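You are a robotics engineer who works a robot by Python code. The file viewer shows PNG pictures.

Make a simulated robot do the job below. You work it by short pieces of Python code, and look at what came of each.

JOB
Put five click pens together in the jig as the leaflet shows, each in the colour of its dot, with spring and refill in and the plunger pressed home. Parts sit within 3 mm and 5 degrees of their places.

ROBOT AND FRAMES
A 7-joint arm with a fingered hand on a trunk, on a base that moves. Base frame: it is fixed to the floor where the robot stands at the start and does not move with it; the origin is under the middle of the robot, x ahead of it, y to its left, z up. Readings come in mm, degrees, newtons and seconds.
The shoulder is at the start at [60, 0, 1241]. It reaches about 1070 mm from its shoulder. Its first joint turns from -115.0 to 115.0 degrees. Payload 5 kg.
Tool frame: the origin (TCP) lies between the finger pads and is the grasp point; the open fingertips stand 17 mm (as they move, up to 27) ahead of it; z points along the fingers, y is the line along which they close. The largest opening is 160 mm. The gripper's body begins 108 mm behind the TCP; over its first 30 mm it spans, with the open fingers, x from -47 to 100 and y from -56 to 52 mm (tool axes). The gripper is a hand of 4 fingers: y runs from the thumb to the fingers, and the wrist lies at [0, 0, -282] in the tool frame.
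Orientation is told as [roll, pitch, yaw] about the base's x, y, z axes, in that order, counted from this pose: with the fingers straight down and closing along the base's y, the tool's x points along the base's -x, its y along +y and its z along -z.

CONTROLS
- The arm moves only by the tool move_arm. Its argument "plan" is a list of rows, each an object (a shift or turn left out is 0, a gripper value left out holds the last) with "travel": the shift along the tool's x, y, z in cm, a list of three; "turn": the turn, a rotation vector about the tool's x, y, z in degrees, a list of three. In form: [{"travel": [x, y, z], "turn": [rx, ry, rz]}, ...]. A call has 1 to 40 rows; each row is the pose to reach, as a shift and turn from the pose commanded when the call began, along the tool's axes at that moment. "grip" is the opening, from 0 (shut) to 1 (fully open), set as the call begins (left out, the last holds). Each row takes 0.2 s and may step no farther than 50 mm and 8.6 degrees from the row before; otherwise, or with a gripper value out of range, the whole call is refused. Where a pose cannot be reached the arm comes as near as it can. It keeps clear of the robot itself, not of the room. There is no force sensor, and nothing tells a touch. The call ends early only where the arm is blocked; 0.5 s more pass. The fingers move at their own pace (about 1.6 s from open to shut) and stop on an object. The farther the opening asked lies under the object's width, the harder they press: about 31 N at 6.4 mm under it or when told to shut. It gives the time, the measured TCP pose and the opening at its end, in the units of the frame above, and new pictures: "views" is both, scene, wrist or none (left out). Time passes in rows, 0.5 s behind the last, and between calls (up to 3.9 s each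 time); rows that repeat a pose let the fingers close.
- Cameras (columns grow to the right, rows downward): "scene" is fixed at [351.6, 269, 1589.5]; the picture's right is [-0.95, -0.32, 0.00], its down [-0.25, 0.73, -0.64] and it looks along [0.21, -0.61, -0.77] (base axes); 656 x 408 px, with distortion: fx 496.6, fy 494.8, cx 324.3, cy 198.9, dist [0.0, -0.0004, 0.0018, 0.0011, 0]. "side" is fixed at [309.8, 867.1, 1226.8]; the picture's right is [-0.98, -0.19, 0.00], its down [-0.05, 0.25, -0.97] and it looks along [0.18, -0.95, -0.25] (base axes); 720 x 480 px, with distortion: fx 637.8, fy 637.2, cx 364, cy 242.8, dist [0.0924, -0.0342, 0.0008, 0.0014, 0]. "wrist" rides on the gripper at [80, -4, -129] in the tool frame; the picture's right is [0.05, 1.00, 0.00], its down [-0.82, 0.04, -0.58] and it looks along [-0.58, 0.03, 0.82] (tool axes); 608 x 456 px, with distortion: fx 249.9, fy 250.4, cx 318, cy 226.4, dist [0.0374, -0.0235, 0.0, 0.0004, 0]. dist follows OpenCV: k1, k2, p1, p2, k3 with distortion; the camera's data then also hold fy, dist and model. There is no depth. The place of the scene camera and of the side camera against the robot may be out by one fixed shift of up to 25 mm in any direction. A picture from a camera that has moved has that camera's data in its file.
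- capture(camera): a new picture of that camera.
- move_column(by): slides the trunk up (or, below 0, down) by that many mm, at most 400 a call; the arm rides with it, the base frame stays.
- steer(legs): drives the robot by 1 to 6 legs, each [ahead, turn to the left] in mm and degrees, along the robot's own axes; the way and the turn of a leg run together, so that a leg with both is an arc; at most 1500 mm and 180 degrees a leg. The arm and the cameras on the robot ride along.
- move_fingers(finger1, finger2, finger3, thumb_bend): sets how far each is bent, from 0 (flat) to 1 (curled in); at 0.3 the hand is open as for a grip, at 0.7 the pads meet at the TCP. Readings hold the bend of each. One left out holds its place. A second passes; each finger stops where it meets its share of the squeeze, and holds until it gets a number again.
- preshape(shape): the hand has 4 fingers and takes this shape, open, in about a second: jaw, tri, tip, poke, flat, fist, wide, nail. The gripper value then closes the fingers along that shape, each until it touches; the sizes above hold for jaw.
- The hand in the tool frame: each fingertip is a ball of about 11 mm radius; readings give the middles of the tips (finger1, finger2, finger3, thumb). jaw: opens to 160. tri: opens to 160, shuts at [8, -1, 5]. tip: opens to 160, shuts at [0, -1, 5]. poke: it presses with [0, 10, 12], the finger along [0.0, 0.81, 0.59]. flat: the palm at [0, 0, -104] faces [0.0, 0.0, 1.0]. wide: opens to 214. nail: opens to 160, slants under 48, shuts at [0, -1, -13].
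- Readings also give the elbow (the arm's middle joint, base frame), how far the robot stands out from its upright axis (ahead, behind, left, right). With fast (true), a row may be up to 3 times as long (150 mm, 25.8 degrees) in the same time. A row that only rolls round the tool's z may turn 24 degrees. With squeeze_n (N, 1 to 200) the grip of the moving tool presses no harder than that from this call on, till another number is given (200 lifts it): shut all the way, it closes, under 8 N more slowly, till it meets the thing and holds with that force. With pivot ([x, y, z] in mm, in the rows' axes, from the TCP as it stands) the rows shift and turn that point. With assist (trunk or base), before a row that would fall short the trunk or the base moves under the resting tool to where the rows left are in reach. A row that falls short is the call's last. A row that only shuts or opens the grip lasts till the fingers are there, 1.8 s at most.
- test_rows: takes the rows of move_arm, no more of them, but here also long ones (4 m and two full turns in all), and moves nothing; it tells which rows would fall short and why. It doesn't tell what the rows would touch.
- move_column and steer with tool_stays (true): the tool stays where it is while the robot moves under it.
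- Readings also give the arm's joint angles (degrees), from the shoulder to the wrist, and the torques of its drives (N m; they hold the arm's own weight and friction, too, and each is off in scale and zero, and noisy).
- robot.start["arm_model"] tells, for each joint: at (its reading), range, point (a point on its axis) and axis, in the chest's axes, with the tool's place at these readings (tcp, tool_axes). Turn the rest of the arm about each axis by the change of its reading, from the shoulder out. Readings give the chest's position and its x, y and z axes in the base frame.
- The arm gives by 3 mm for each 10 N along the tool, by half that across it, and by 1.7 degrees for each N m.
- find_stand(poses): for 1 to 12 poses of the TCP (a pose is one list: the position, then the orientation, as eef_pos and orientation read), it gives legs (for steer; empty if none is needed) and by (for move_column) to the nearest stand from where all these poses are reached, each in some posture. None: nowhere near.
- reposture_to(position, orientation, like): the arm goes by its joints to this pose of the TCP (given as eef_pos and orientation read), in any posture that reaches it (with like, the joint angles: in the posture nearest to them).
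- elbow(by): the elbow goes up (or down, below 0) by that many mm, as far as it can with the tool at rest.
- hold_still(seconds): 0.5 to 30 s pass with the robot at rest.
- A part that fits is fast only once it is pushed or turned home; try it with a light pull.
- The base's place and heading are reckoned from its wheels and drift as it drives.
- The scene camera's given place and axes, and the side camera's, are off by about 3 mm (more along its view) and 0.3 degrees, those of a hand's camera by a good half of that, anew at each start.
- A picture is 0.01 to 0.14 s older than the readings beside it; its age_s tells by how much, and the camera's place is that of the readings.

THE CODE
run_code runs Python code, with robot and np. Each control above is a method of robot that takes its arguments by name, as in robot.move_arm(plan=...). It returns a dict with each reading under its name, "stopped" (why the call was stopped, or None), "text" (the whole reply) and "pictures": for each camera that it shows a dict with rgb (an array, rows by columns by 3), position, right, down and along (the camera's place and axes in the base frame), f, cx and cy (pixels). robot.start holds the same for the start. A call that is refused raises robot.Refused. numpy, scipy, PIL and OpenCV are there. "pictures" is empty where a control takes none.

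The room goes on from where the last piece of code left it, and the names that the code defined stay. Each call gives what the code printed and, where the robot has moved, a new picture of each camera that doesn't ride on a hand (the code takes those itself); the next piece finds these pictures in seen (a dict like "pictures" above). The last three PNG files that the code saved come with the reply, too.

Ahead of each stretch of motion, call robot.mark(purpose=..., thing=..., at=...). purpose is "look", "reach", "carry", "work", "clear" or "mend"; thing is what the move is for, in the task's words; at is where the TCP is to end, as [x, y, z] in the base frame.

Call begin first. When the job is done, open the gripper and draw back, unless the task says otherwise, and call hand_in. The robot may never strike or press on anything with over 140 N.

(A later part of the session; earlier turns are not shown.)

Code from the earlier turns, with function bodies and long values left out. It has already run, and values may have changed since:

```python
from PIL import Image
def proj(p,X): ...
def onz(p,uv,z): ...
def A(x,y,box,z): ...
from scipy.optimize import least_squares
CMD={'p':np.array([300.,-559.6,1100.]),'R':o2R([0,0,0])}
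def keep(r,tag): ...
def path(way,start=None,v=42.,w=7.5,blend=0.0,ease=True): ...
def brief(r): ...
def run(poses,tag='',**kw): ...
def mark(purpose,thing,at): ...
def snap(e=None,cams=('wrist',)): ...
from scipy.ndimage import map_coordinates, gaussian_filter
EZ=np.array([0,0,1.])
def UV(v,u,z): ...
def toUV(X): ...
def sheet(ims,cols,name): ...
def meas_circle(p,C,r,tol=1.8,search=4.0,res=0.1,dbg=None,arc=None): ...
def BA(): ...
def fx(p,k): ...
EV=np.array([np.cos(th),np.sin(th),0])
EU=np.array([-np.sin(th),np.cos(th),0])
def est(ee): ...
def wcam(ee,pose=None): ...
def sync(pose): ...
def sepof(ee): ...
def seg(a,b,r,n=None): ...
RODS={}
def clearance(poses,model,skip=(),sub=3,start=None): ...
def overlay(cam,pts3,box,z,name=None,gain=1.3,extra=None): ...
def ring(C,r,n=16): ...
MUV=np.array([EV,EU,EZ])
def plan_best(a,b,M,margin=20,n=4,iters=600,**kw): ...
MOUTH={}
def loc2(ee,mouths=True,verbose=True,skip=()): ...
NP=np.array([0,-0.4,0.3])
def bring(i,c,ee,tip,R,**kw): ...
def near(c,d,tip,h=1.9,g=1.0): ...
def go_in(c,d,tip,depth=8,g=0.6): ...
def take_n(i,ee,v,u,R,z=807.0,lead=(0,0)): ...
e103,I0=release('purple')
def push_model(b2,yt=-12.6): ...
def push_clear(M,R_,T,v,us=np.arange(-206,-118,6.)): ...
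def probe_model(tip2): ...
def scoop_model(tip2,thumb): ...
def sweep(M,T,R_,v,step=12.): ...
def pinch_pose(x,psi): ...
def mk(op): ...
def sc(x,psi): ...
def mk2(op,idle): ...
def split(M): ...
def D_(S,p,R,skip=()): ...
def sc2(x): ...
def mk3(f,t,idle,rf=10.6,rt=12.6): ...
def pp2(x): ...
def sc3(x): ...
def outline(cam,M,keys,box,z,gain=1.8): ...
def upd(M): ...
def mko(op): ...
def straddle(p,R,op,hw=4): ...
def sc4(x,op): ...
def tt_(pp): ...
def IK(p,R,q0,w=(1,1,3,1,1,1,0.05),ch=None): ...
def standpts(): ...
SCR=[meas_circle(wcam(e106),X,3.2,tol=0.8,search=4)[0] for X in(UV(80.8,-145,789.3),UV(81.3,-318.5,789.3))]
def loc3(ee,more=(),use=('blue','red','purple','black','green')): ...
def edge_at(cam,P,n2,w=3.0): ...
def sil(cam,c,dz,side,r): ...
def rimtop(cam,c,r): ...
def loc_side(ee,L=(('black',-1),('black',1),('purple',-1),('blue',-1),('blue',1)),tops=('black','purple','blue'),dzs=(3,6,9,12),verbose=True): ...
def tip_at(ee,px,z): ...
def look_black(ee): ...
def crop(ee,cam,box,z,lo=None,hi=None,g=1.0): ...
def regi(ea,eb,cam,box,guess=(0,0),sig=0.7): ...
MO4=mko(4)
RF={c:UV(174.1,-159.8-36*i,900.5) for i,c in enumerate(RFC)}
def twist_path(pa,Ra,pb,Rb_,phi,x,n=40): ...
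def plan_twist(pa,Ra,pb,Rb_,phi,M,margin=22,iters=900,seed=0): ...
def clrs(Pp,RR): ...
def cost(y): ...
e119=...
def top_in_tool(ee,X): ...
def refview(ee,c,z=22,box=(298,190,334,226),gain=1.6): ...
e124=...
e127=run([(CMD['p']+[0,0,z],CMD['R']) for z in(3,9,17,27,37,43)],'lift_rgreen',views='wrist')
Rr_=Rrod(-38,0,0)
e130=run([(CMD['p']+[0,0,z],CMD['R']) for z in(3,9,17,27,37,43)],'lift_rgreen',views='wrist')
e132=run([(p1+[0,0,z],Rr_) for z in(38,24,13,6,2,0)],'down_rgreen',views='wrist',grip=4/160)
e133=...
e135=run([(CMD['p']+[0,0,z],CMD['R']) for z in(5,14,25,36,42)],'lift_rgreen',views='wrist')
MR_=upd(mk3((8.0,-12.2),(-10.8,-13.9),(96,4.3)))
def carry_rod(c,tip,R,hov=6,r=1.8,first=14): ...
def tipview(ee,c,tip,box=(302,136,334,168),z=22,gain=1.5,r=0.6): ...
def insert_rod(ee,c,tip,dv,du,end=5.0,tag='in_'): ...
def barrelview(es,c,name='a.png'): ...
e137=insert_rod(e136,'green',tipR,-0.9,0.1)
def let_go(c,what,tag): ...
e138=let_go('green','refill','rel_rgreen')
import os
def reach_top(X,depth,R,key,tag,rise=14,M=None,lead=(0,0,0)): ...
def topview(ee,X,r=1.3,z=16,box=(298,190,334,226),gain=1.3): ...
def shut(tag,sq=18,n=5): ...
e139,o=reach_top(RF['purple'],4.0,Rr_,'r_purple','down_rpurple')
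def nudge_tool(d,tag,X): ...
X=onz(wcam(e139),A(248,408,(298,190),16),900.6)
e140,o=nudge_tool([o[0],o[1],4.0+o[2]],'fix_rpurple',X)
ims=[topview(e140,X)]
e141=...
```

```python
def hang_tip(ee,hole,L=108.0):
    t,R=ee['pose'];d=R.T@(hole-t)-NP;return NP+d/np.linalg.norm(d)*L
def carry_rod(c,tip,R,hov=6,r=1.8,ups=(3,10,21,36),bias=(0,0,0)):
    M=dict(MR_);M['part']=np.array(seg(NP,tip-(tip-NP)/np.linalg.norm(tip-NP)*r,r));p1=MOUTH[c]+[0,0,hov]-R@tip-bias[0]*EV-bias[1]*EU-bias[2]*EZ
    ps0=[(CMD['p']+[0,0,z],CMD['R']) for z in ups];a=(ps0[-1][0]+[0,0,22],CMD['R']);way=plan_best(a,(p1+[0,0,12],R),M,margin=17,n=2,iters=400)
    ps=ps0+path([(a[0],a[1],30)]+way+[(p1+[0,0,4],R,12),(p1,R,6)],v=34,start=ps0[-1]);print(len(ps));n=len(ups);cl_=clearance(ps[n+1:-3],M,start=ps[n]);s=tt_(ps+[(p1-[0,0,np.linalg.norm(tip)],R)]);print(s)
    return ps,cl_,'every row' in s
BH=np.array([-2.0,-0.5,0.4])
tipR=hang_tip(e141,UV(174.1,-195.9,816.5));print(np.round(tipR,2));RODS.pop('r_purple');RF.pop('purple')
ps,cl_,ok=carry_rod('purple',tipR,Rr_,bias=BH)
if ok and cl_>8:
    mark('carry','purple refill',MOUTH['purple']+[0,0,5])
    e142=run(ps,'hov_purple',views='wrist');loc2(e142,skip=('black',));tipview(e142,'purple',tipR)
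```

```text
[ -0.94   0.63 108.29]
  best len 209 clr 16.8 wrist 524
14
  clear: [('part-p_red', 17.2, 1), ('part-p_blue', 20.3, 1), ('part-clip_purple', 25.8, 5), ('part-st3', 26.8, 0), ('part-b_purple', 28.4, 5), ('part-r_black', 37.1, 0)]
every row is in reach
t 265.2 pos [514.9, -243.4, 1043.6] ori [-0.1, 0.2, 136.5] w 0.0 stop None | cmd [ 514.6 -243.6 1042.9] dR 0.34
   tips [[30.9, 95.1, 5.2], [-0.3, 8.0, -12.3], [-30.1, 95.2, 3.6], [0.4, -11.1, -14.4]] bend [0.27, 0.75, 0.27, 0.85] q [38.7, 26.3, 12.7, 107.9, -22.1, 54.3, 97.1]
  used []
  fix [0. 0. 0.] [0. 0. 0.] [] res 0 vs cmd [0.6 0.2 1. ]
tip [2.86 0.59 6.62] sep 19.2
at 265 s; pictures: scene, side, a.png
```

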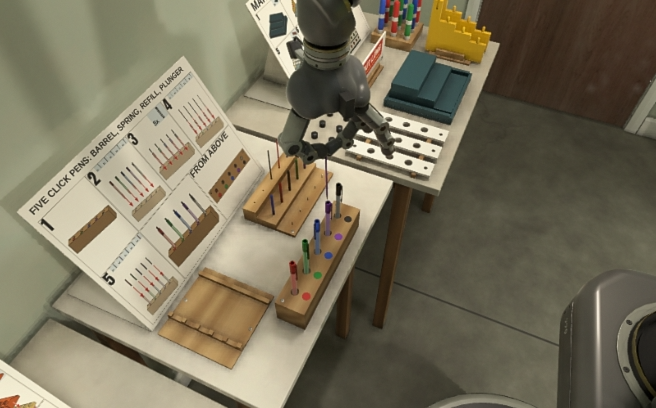

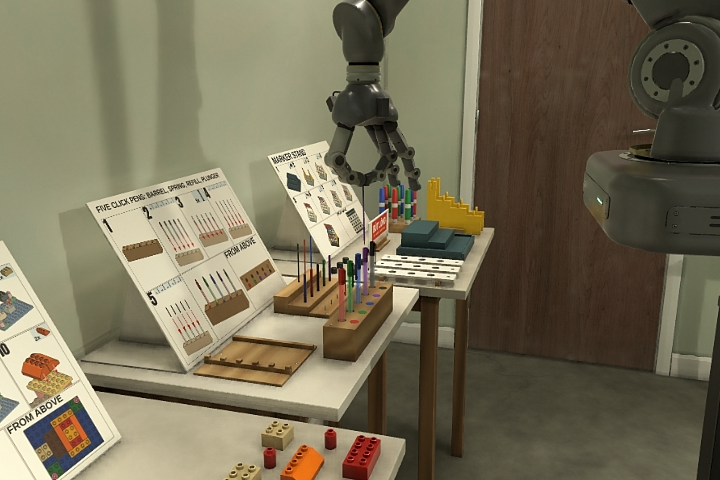

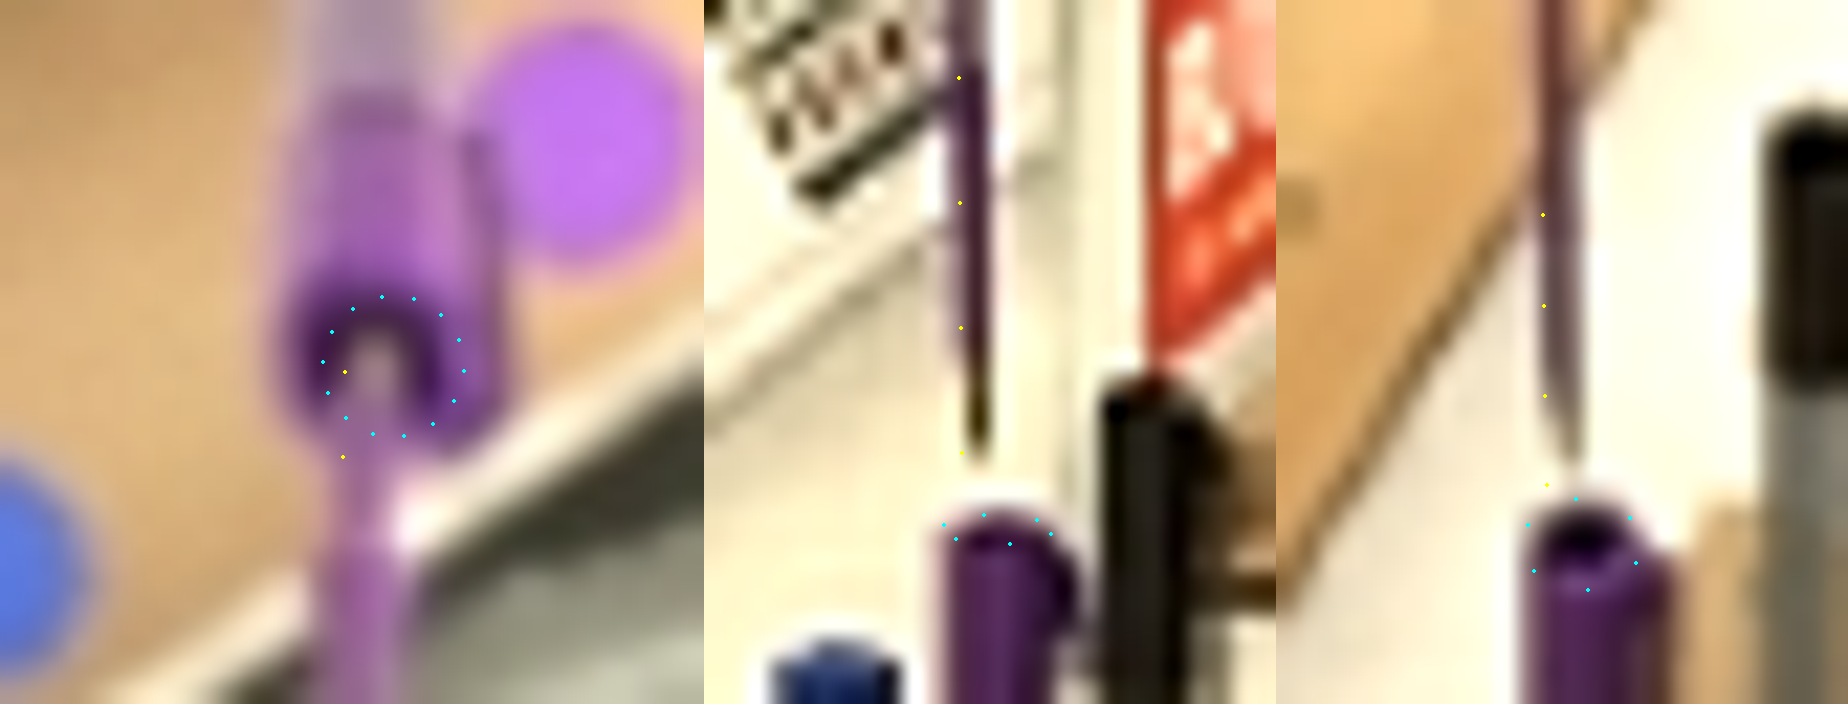

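```python
def tip3(ee,c,w,s,sc,z=22):
    """zoomed pixel offsets of the tip from the mouth's middle in wrist, side and scene"""
    cams=[wcam(ee),fx(ee['pictures']['side'],'D'),fx(ee['pictures']['scene'],'S')];obs=np.r_[w,s,sc]/z;sg=np.array([0.3,0.7,0.3,0.5,0.3,0.8])
    f=lambda d:(np.concatenate([proj(k,MOUTH[c]+MUV.T@d)-proj(k,MOUTH[c]) for k in cams])-obs)/sg
    sol=least_squares(f,[0,0,5.]);print('tip-mouth',np.round(sol.x,2),'res',np.round(sol.fun,1));return sol.x
def insert_rod(ee,c,d,end=5.0,tag='in_',L=108.0,drift=(0.8,0.4)):
    t,R=ee['pose'];p0=CMD['p'].copy();h=d[2];H=h+L-end
    c0=-d[0]*EV-d[1]*EU;c1=(MOUTH[c]-(t+R@NP))*[1,1,0]-drift[0]*EV-drift[1]*EU
    zs=[h*0.3,h*0.8,h+4,h+14];n=int(np.ceil((H-zs[-1]-12)/20));zs+=list(np.linspace(zs[-1],H-12,n+1)[1:])+[H-4,H]
    ps=[(p0+(c0 if z<h+5 else c0+(c1-c0)*(z-h)/(H-h))*(0.75 if k==0 else 1)-EZ*z,CMD['R']) for k,z in enumerate(zs)];print(np.round(MUV@c0,1),np.round(MUV@c1,1))
    e_=run(ps,tag+c,views='wrist');t,R=loc2(e_,skip=(c,'black'));o=toUV(t+R@NP)-toUV(MOUTH[c]);print('nails',np.round(o,2),'sep %.1f'%sepof(e_));return e_,o
d=tip3(e142,'purple',(377-372,330-352),(979-997,462-529),(1573-1582,470-543))
e143,o=insert_rod(e142,'purple',d,end=5.5);barrelview([e143],'purple')
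```

```text
tip-mouth [ 1.99 -1.72  5.32] res [ 0.3  0.2  0.2 -0.1 -0.7  0.4]
[-2.   1.7  0. ] [-4.8 -1.3  0. ]
t 267.7 pos [509.7, -245.4, 935.1] ori [-0.1, 0.1, 136.5] w 0.0 stop None | cmd [ 509.7 -244.4  935. ] dR 0.29
   tips [[30.9, 95.1, 5.2], [-0.1, 6.5, -13.0], [-29.9, 94.3, 4.9], [-0.3, -9.1, -14.4]] bend [0.27, 0.76, 0.28, 0.86] q [37.2, 36.9, 10.6, 110.1, -21.5, 39.3, 104.0]
  used ['d_purple']
  fix [-0.36  0.23  0.17] [ 0.01  0.01 -0.  ] [] res 0.4 vs cmd [ 0.3 -0.3  0.9]
nails [-1.11 -0.87  6.66] sep 15.7
at 268 s; pictures: scene, side, a.png
```

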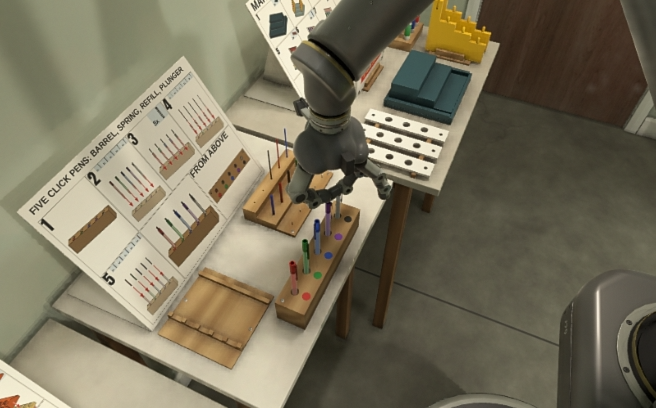

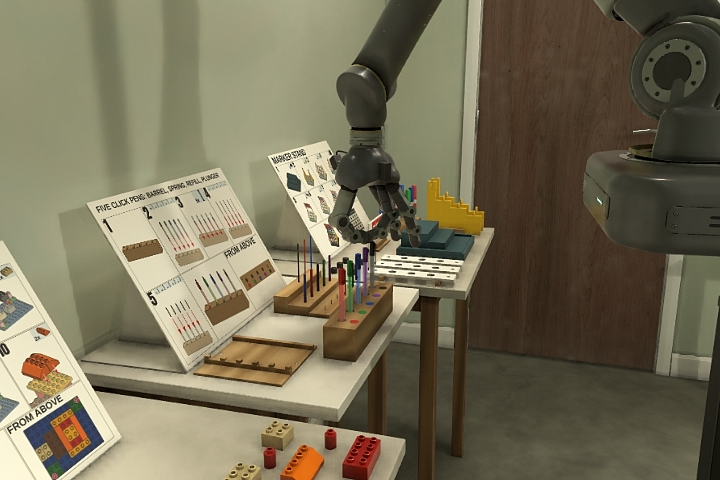

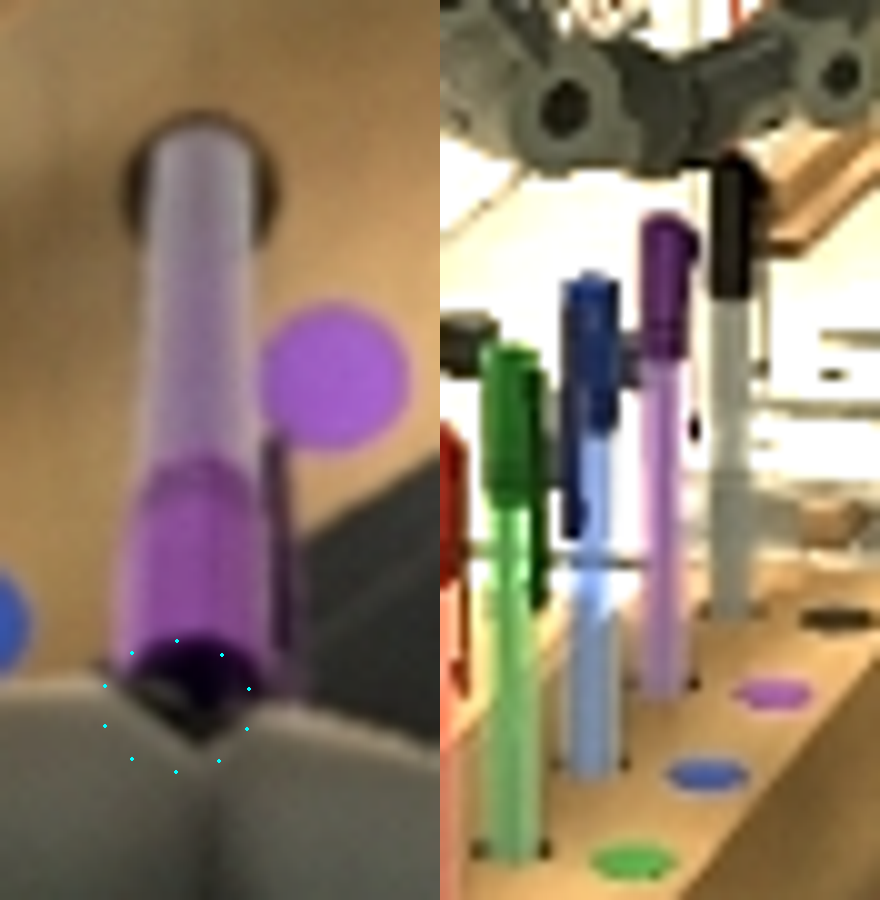

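```python
snap(e143,('scene','side'))
def g(ee,cam,box,z,ch=1):
    a=ee['pictures'][cam]['rgb'][box[1]:box[3],box[0]:box[2]].astype(float);lo,hi=np.percentile(a,3),np.percentile(a,97)
    return Image.fromarray((np.clip((a-lo)/(hi-lo),0,1)*255).astype(np.uint8)).resize(((box[2]-box[0])*z,(box[3]-box[1])*z),Image.BICUBIC)
sheet([g(e,'side',(334,255,382,315),10) for e in(e142,e143)]+[g(e,'scene',(310,205,358,265),10) for e in(e142,e143)],4,'a.png')
print(np.round(e142['pictures']['side']['rgb'][272:292,360:372,1].mean(0)),np.round(e143['pictures']['side']['rgb'][272:292,360:372,1].mean(0)))
Image.fromarray(np.clip(e143['pictures']['wrist']['rgb']*1.2,0,255).astype(np.uint8)).crop((0,0,608,300)).resize((1824,900),Image.LANCZOS).save('b.png')
```

```text
[136. 170. 148. 107.  80.  86.  91. 117. 128. 116.  84.  81.] [135. 165. 147. 110.  74.  67.  90. 115. 121. 112.  79.  77.]
at 268 s; pictures: a.png, b.png
```

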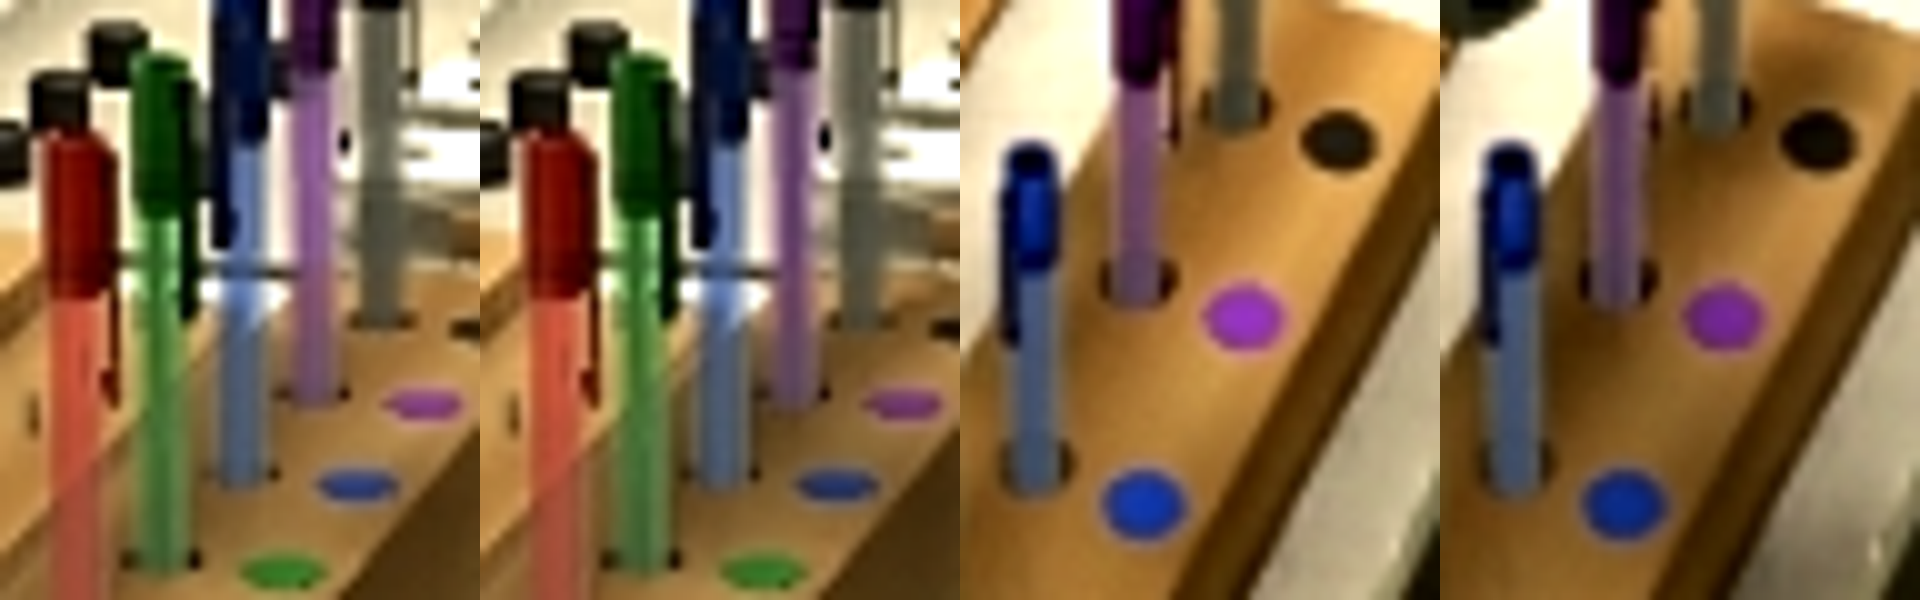

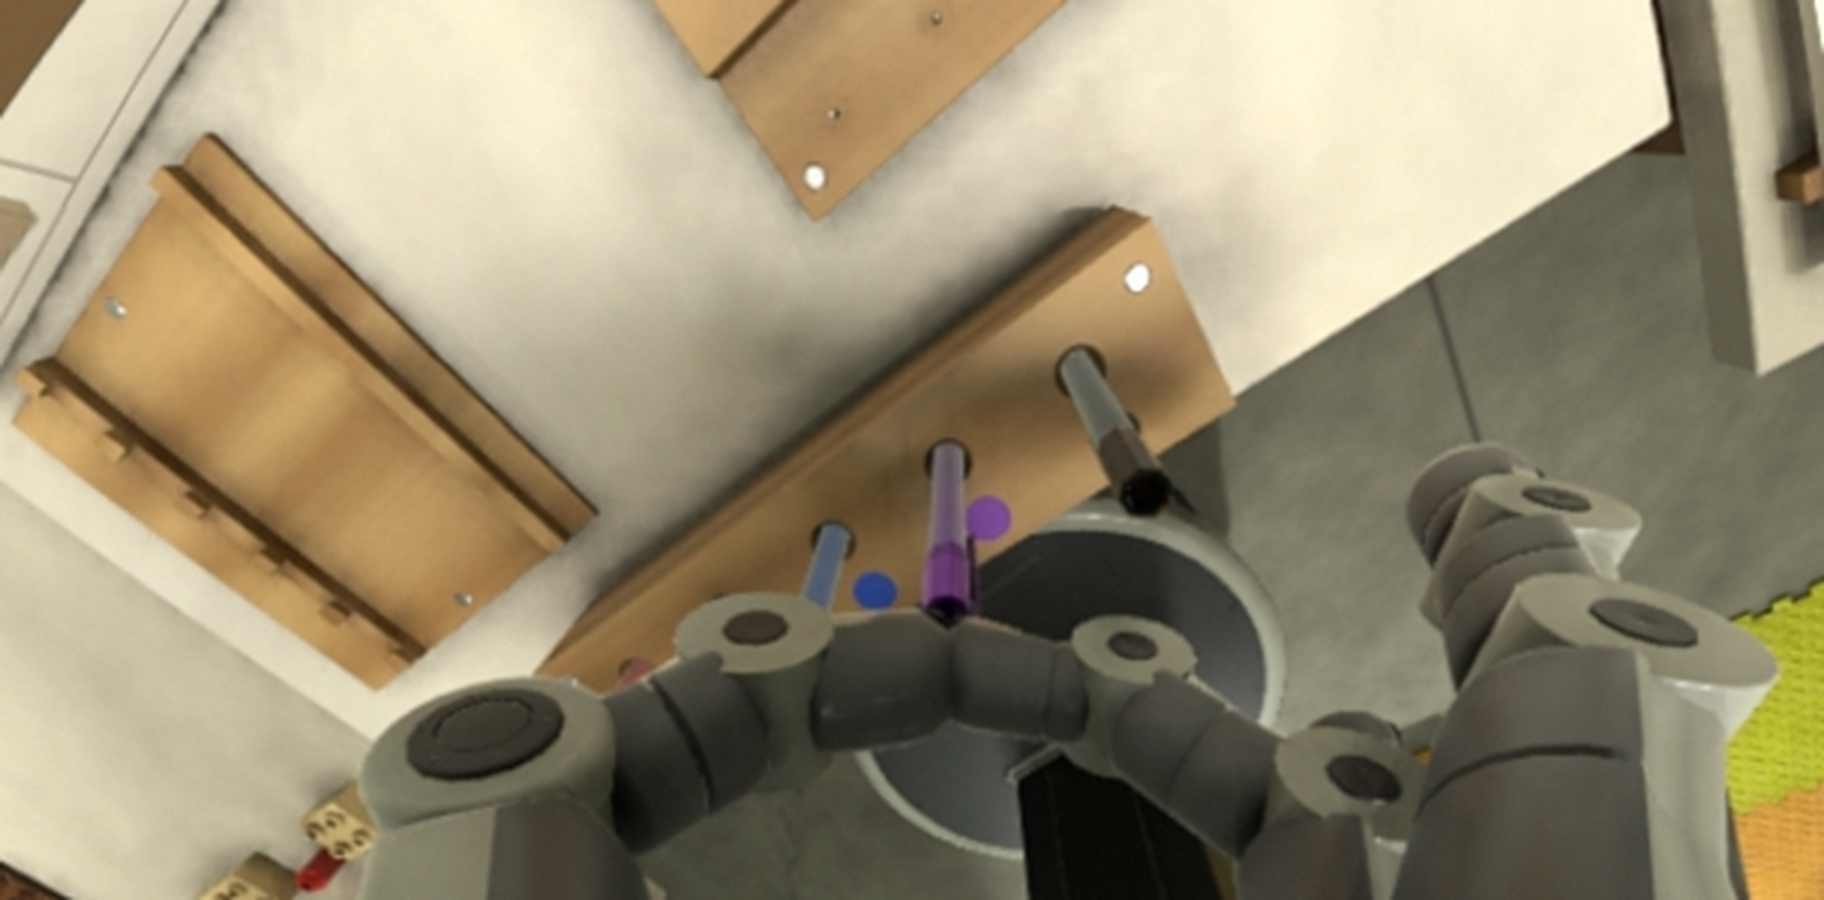

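```python
ims=[]
for cam,bx in(('scene',(180,100,656,408)),('side',(180,200,656,480))):
    Ia=np.median([e['pictures'][cam]['rgb'] for e in(e103,)],0);Ib=np.median([e['pictures'][cam]['rgb'] for e in(e119,e124,e127,e130,e135)],0)
    a=gaussian_filter(Ia.astype(float),(0.6,0.6,0));b=gaussian_filter(Ib.astype(float),(0.6,0.6,0));D=(b-a).mean(2);D=D-gaussian_filter(D,3)
    ims.append(Image.fromarray(np.clip(128+D*14,0,255).astype(np.uint8)).convert('RGB').crop(bx).resize(((bx[2]-bx[0])*3,(bx[3]-bx[1])*3),Image.BICUBIC))
ims[0].save('a.png');ims[1].save('b.png')
for ee in(e143,e142,e137,e119):
    try:
        Cc,rr,rms,ok=meas_circle(wcam(ee),MOUTH['black'],4.7,tol=0.6,search=2);print(ee['tag'],np.round(toUV(Cc)-toUV(MOUTH['black']),2),round(rr,2),round(rms,2),round(ok,2))
    except Exception as ex:print(ex)
print({c:np.round(toUV(m),1) for c,m in MOUTH.items()})
```

```text
in_purple [ 0.04 -0.45  0.  ] 4.72 0.1 0.88
hov_purple [0.85 0.81 0.  ] 4.62 0.06 0.56
in_green [ 0.12 -0.07  0.  ] 4.65 0.1 0.68
hov_rgreen [ 0.36 -1.05  0.  ] 4.6 0.11 0.47
{'red': array([ -0. ,  -0.4, 929. ]), 'green': array([  0.2, -45. , 928.8]), 'blue': array([  0.2, -92.2, 928.6]), 'purple': array([  -0.2, -137. ,  929. ]), 'black': array([  -0.4, -183.3,  929. ])}
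at 268 s; pictures: a.png, b.png
```

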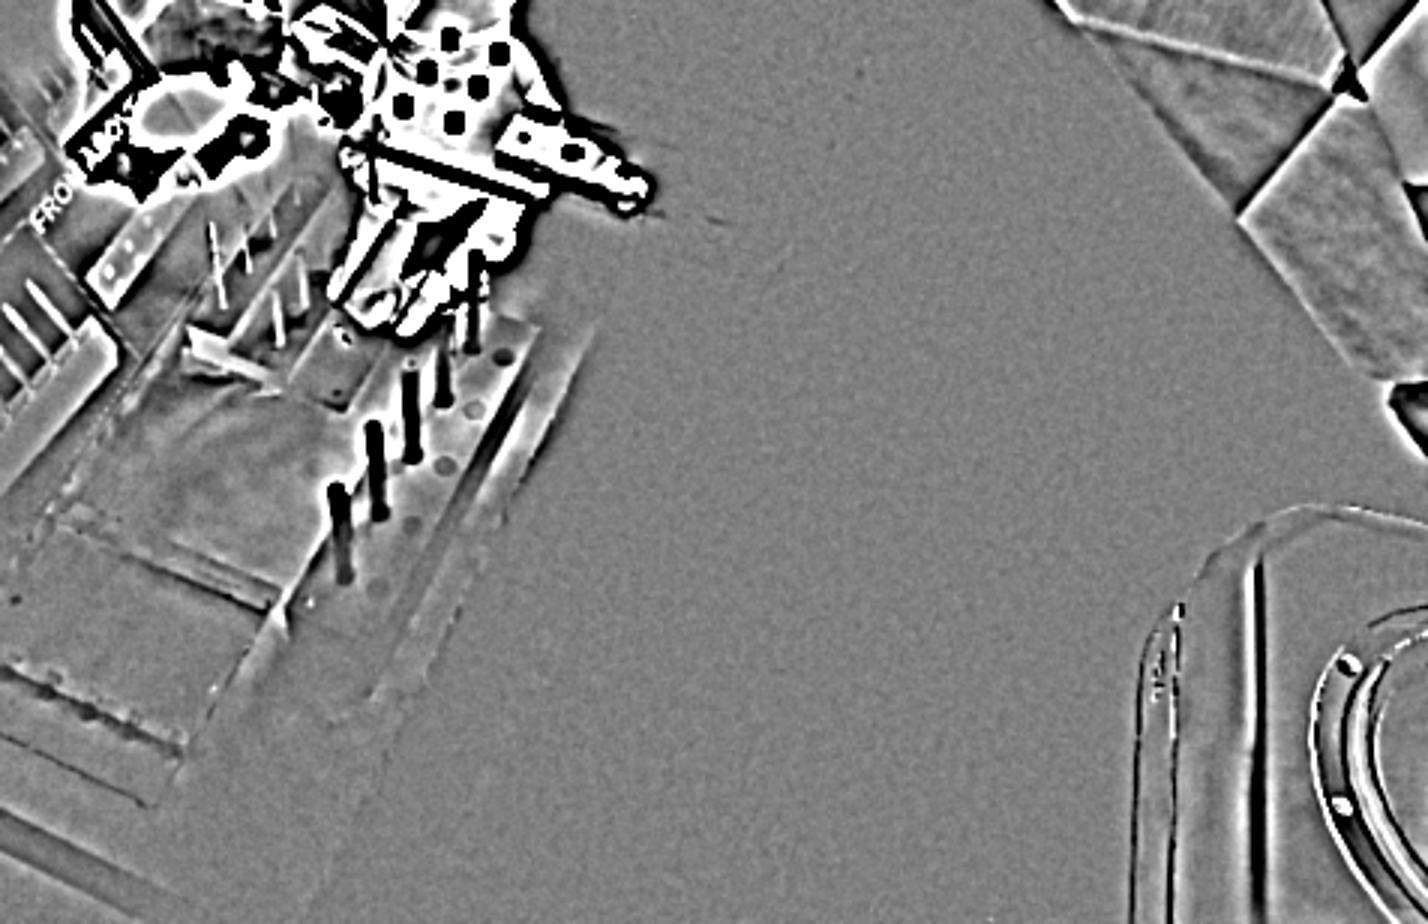

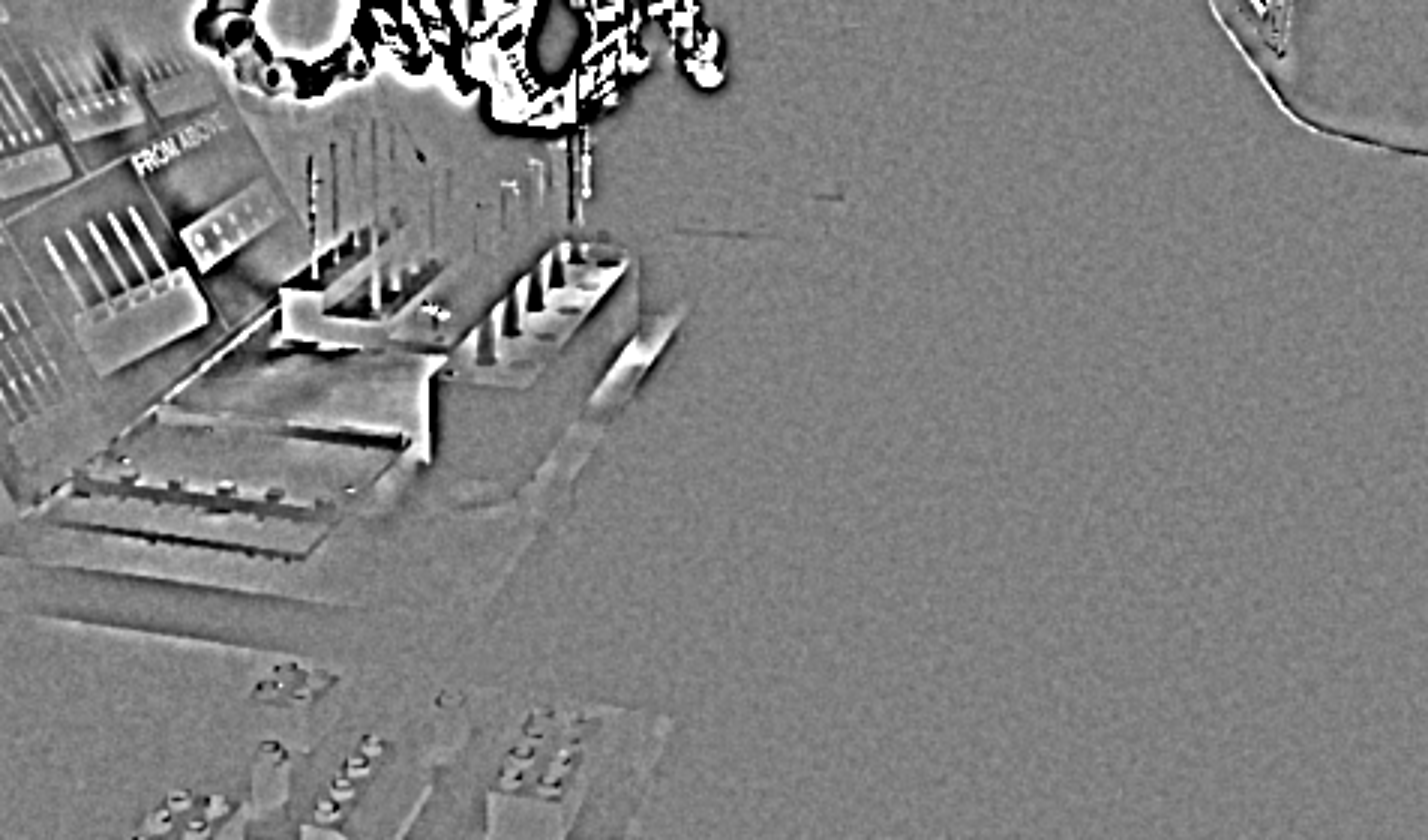

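```python
MOUTH['black']=MOUTH['black']+0.1*EV-0.3*EU
def reach_top(X,depth,R,key,tag,rise=14,M=None,bias=(0,0,0),op=4):
    M=M or MO4;p0=CMD['p'];p1=X-[0,0,depth]-R@NP-MUV.T@np.array(bias);a=(p0+[0,0,rise],CMD['R'])
    way=plan_best(a,(p1+[0,0,depth+20],R),M,margin=16,n=2,iters=400)
    ps=path([(a[0],a[1],14)]+way+[(p1+[0,0,7],R,12),(p1,R,4.5)],v=36);cl_=clearance(ps[1:],M,start=ps[0],skip=(key,));s=tt_(ps);print(len(ps),s)
    if cl_>5 and 'every row' in s:
        ee=run(ps,tag,views='wrist',grip=op/160);loc3(ee);o=top_in_tool(ee,X);print('top in tool',np.round(o,2));return ee,o
BS=np.array([0.6,-1.0,2.0]);X=RF['black']
mark('reach','black refill',X-[0,0,4.4])
e144,o=reach_top(X,4.4,Rr_,'r_black','down_rblack',bias=BS);topview(e144,X).save('a.png')
```

```text
best len 201 clr 19.8 wrist 512
  clear: [('f2-r_red', 12.8, 9), ('f2-clip_purple', 15.6, 0), ('f2-b_purple', 16.3, 0), ('th-clip_purple', 16.5, 0), ('th-b_purple', 17.3, 0), ('f2-clip_black', 20.4, 1)]
11 every row is in reach
t 270.3 pos [674.9, -355.4, 895.0] ori [0.0, 0.1, 136.5] w 2.9 stop None | cmd [ 674.6 -354.9  894.5] dR 0.27
   tips [[29.2, 125.3, -15.0], [0.0, 11.8, -12.2], [-30.2, 125.4, -14.7], [-0.1, -13.6, -14.0]] bend [0.01, 0.74, 0.01, 0.86] q [34.4, 64.2, 8.7, 61.2, -27.1, 64.6, 90.7]
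  fix [-1.05 -0.29  0.11] [0.05 0.04 0.04] [] res 3.7 vs cmd [ 0.1 -0.5  1. ]
  used ['s0', 's1', 'blue', 'red', 'purple']
top in tool [ 0.75  0.07 -5.41]
at 270 s; pictures: scene, side, a.png
```

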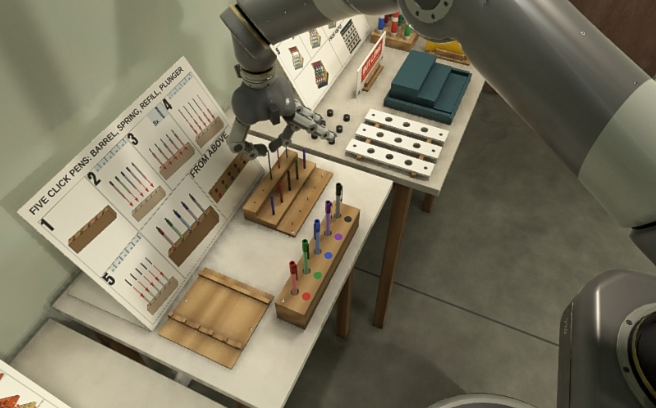

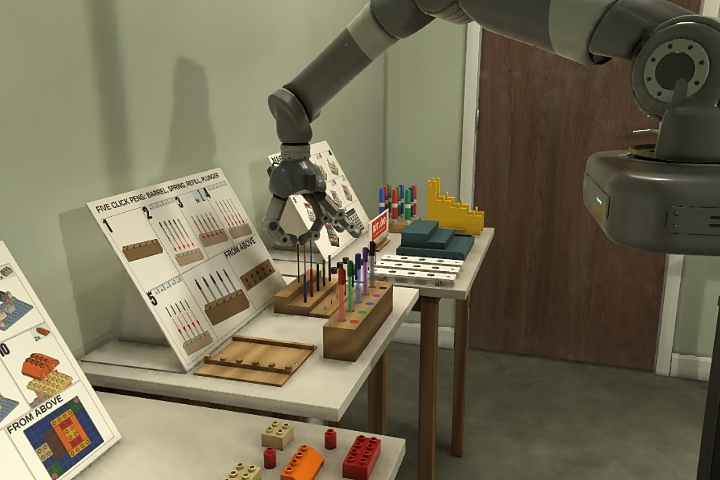

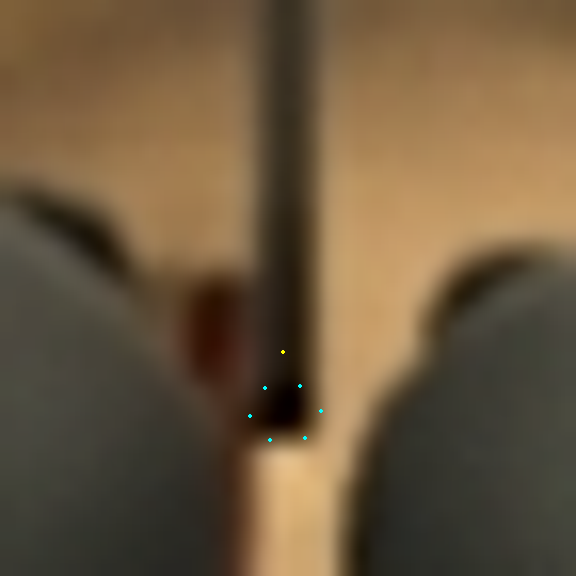

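```python
SCR_=SCR;SCR=[]
for ee,X_ in((e132,UV(174.17,-158.93,900.6)),(e140,X if False else onz(wcam(e139),A(248,408,(298,190),16),900.6)),(e144,RF['black'])):
    loc3(ee);print(ee['tag'],np.round(top_in_tool(ee,X_),2),np.round(toUV(est(ee)[0]),1),ee['eef_pos'])
sheet([topview(e,RF['black']) for e in(e132,e140,e144)],3,'a.png')
```

```text
fix [-0.3  -0.82  0.24] [-0.01  0.01  0.  ] [] res 1.1 vs cmd [ 0.9  0.2 -0. ]
  used ['purple', 'black', 'green']
down_rgreen [-0.34  0.1  -4.01] [ 174.6 -158.6  896.7] [682.8, -282.3, 896.3]
  fix [-0.16 -0.49  0.52] [-0.01  0.01  0.01] [] res 1.3 vs cmd [ 1.  -0.9  1.9]
  used ['blue', 'purple', 'green']
fix_rpurple [-0.48  0.7  -4.02] [ 174.8 -195.   896.4] [680.3, -318.0, 894.9]
  fix [-0.89 -0.29  0.21] [-0.    0.01 -0.  ] [] res 0.9 vs cmd [ 0.2 -0.5  1.1]
  used ['blue', 'red', 'green']
down_rblack [ 0.63  0.18 -5.31] [ 174.4 -231.5  895.4] [674.9, -355.4, 895.0]
at 270 s; pictures: a.png
```

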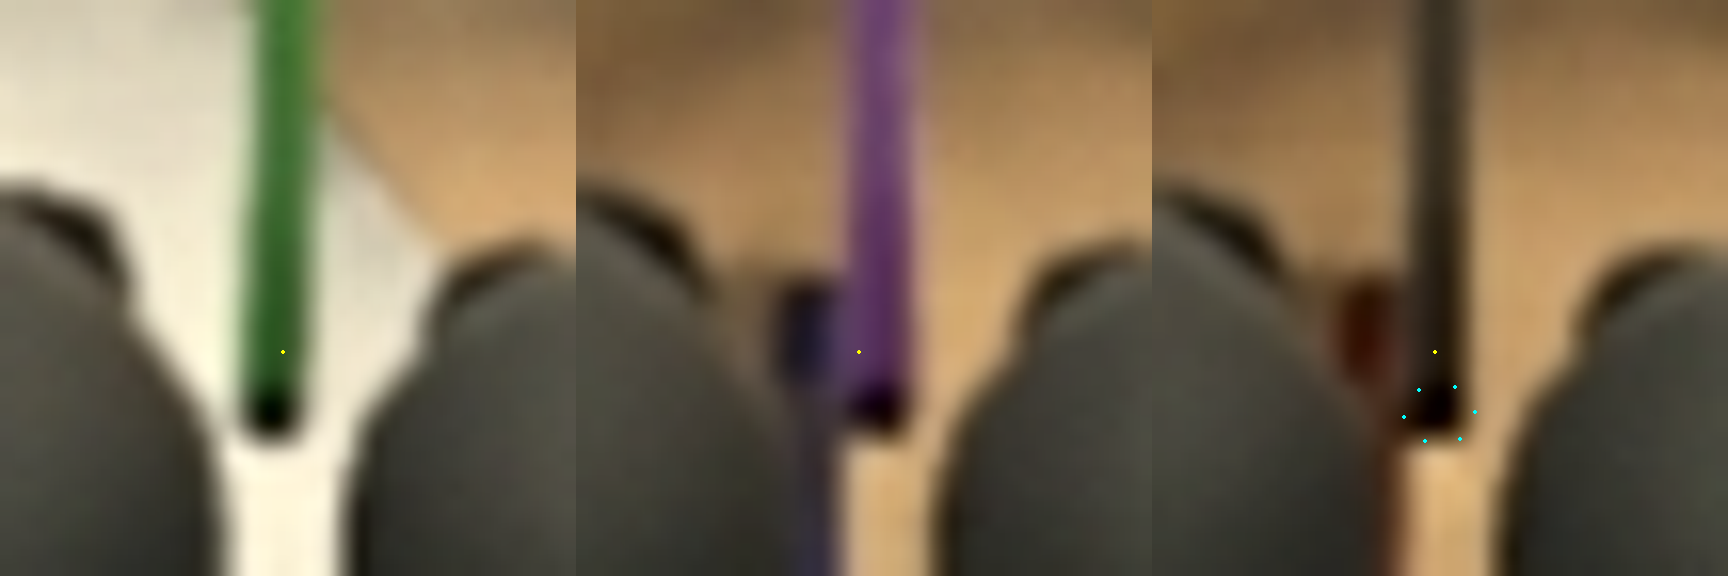

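```python
e145=shut('close_rblack',sq=15);sheet([topview(e,RF['black'],gain=1.8) for e in(e133,e141,e145)],3,'a.png')
```

```text
t 271.8 pos [674.9, -355.3, 895.5] ori [-0.1, 0.1, 136.5] w 0.1 stop None | cmd [ 674.6 -354.9  894.5] dR 0.29
   tips [[30.3, 104.1, 0.2], [-0.3, 7.7, -12.4], [-29.5, 103.8, 0.1], [0.3, -9.9, -14.0]] bend [0.19, 0.75, 0.19, 0.85] q [34.4, 64.2, 8.7, 61.3, -27.0, 64.5, 90.8]
  fix [-0.23 -0.41  0.36] [-0.    0.01  0.01] [] res 0.8 vs cmd [ 0.9 -0.5  1.7]
  used ['red', 'purple', 'green']
sep 17.7
at 272 s; pictures: scene, side, a.png
```

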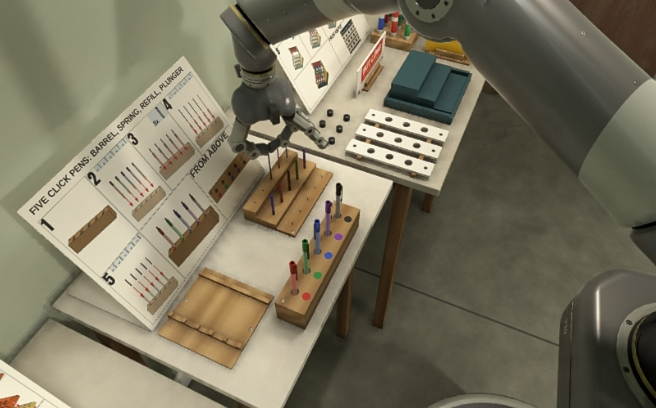

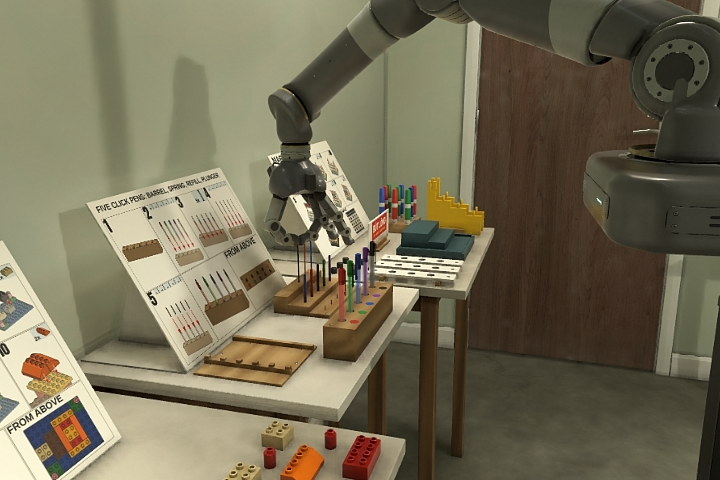

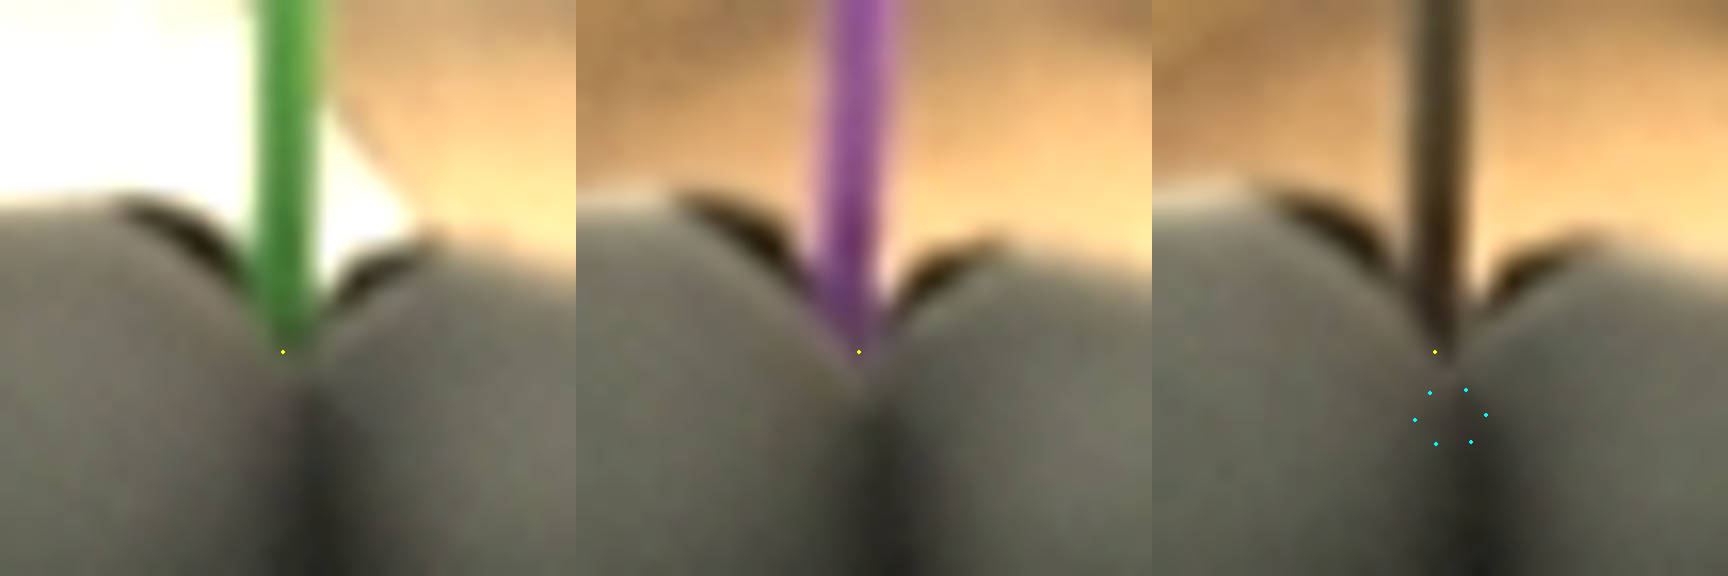

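```python
def carry_rod(c,tip,R,hov=5.5,r=1.8,ups=(3,10,22,38),bias=(0,0,0),v=44):
    M=dict(MR_);M['part']=np.array(seg(NP,tip-(tip-NP)/np.linalg.norm(tip-NP)*r,r));p1=MOUTH[c]+[0,0,hov]-R@tip-bias[0]*EV-bias[1]*EU-bias[2]*EZ
    ps0=[(CMD['p']+[0,0,z],CMD['R']) for z in ups];a=(ps0[-1][0]+[0,0,24],CMD['R']);way=plan_best(a,(p1+[0,0,12],R),M,margin=17,n=2,iters=400)
    ps=ps0+path([(a[0],a[1],36)]+way+[(p1+[0,0,4],R,14),(p1,R,7)],v=v,start=ps0[-1]);print(len(ps));n=len(ups);cl_=clearance(ps[n+1:-3],M,start=ps[n]);s=tt_(ps+[(p1-[0,0,np.linalg.norm(tip)],R)]);print(s)
    return ps,cl_,'every row' in s
def bring_refill(c,ee,hole_u,bias):
    tip=hang_tip(ee,UV(174.1,hole_u,816.5));print(np.round(tip,2));RODS.pop('r_'+c,None)
    ps,cl_,ok=carry_rod(c,tip,Rr_,bias=bias)
    if ok and cl_>8:
        mark('carry',c+' refill',MOUTH[c]+[0,0,5]);e_=run(ps,'hov_'+c,views='wrist');loc2(e_);tipview(e_,c,tip);return e_
e146=bring_refill('black',e145,-231.9,(0.3,0,0.7))
```

```text
[ -0.17   0.37 108.3 ]
  best len 208 clr 16.7 wrist 541
12
  clear: [('part-p_black', 17.0, 0), ('part-p_red', 27.1, 1), ('part-st3', 33.6, 0), ('part-r_red', 36.5, 0), ('part-clip_black', 40.5, 3), ('part-b_black', 43.3, 3)]
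every row is in reach
t 274.7 pos [505.8, -290.2, 1042.3] ori [-0.1, 0.2, 136.5] w 0.1 stop None | cmd [ 506.7 -289.9 1042.1] dR 0.34
   tips [[30.6, 95.3, 3.8], [-0.3, 7.7, -12.4], [-30.1, 93.8, 5.6], [0.3, -9.9, -14.0]] bend [0.27, 0.75, 0.27, 0.85] q [42.5, 28.1, 11.5, 104.8, -22.1, 55.7, 91.3]
  used []
  fix [0. 0. 0.] [0. 0. 0.] [] res 0 vs cmd [-0.5 -0.5  1. ]
tip [-0.47 -0.65  5.78] sep 17.7
at 275 s; pictures: scene, side, a.png
```

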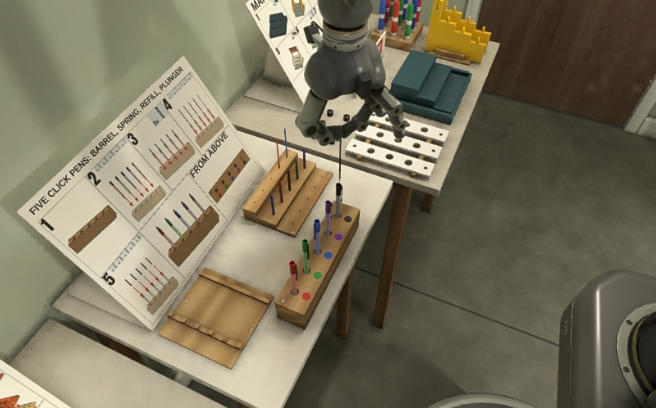

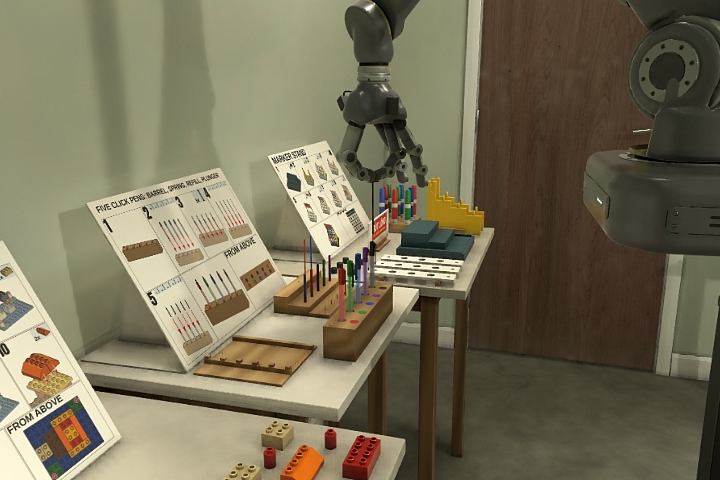

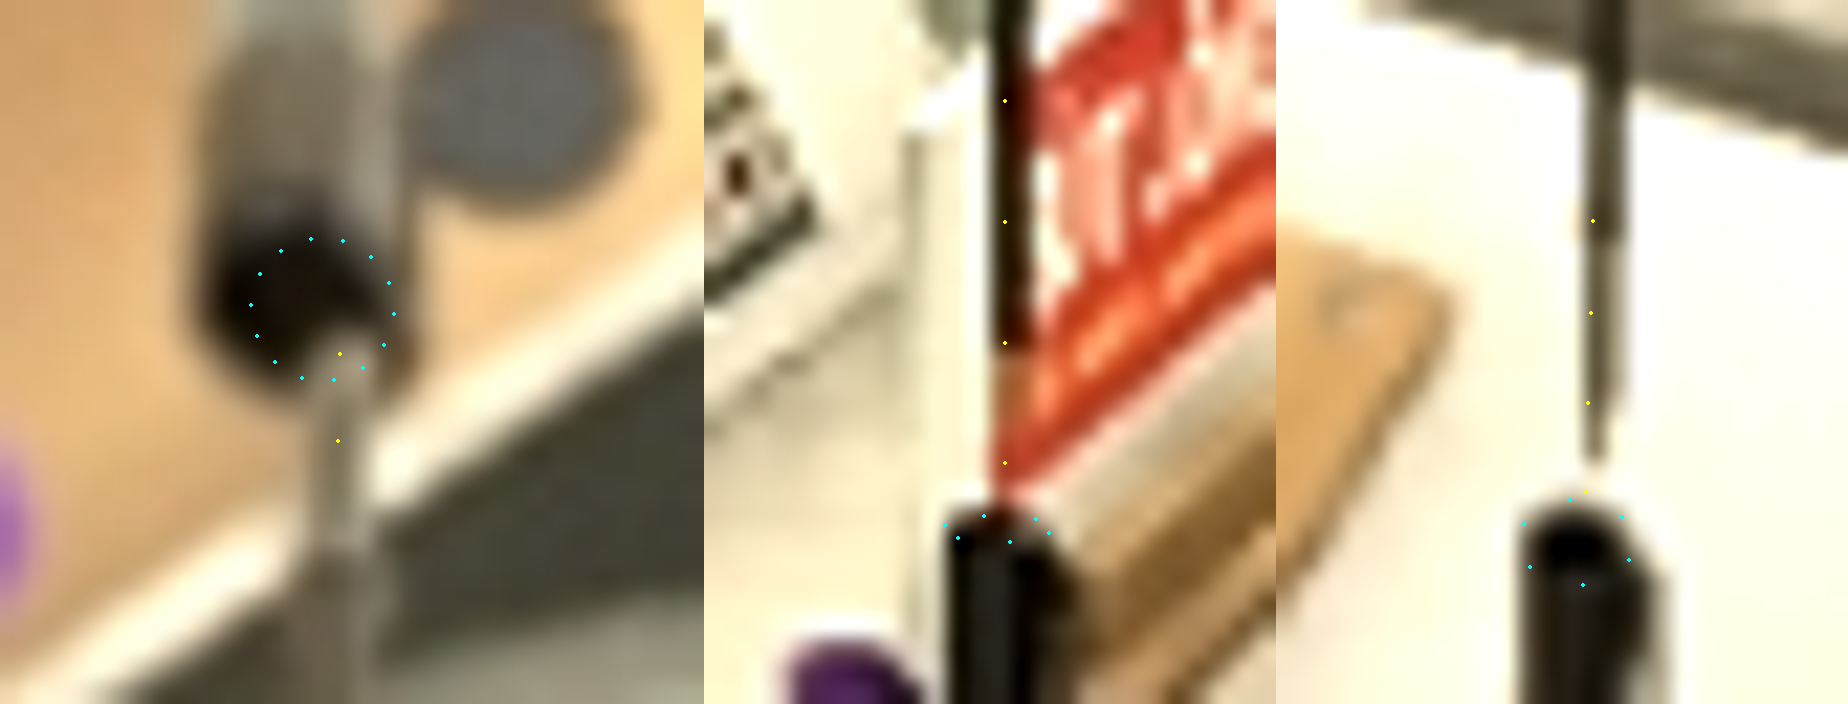

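```python
def fix_by_mouth(ee,c,px,box=(302,136),z=22):
    m=onz(wcam(ee),A(*px,box,z),MOUTH[c][2]);t,R=ee['pose'];ee['pose']=(t+MOUTH[c]-m,R);print('mouth shift',np.round(MUV@(m-MOUTH[c]),2))
RF.pop('black');fix_by_mouth(e146,'black',(298,305))
d=tip3(e146,'black',(345-298,335-305),(1012-997,455-528),(1596-1576,468-542))
e147,o=insert_rod(e146,'black',d,end=5.0,drift=(0.4,0.2));barrelview([e147],'black')
```

```text
mouth shift [0.79 0.77 0.  ]
tip-mouth [-0.63 -2.16  6.27] res [ 0.1  0.1 -0.1 -0.2 -0.1  0.4]
[0.6 2.2 0. ] [0.6 0.6 0. ]
t 277.1 pos [508.5, -289.6, 933.5] ori [0.0, 0.1, 136.5] w 0.1 stop None | cmd [ 507.3 -289.4  932.8] dR 0.27
   tips [[30.6, 95.3, 3.8], [-0.3, 7.7, -12.4], [-30.1, 93.8, 5.6], [0.3, -9.9, -14.0]] bend [0.27, 0.75, 0.27, 0.85] q [40.8, 39.3, 9.9, 105.7, -21.4, 41.6, 98.3]
  used ['d_black']
  fix [-0.15 -0.27  0.01] [-0.01  0.01  0.  ] [] res 0.3 vs cmd [ 1.  -0.7  0.6]
nails [1.92 0.34 4.11] sep 17.7
at 277 s; pictures: scene, side, a.png
```

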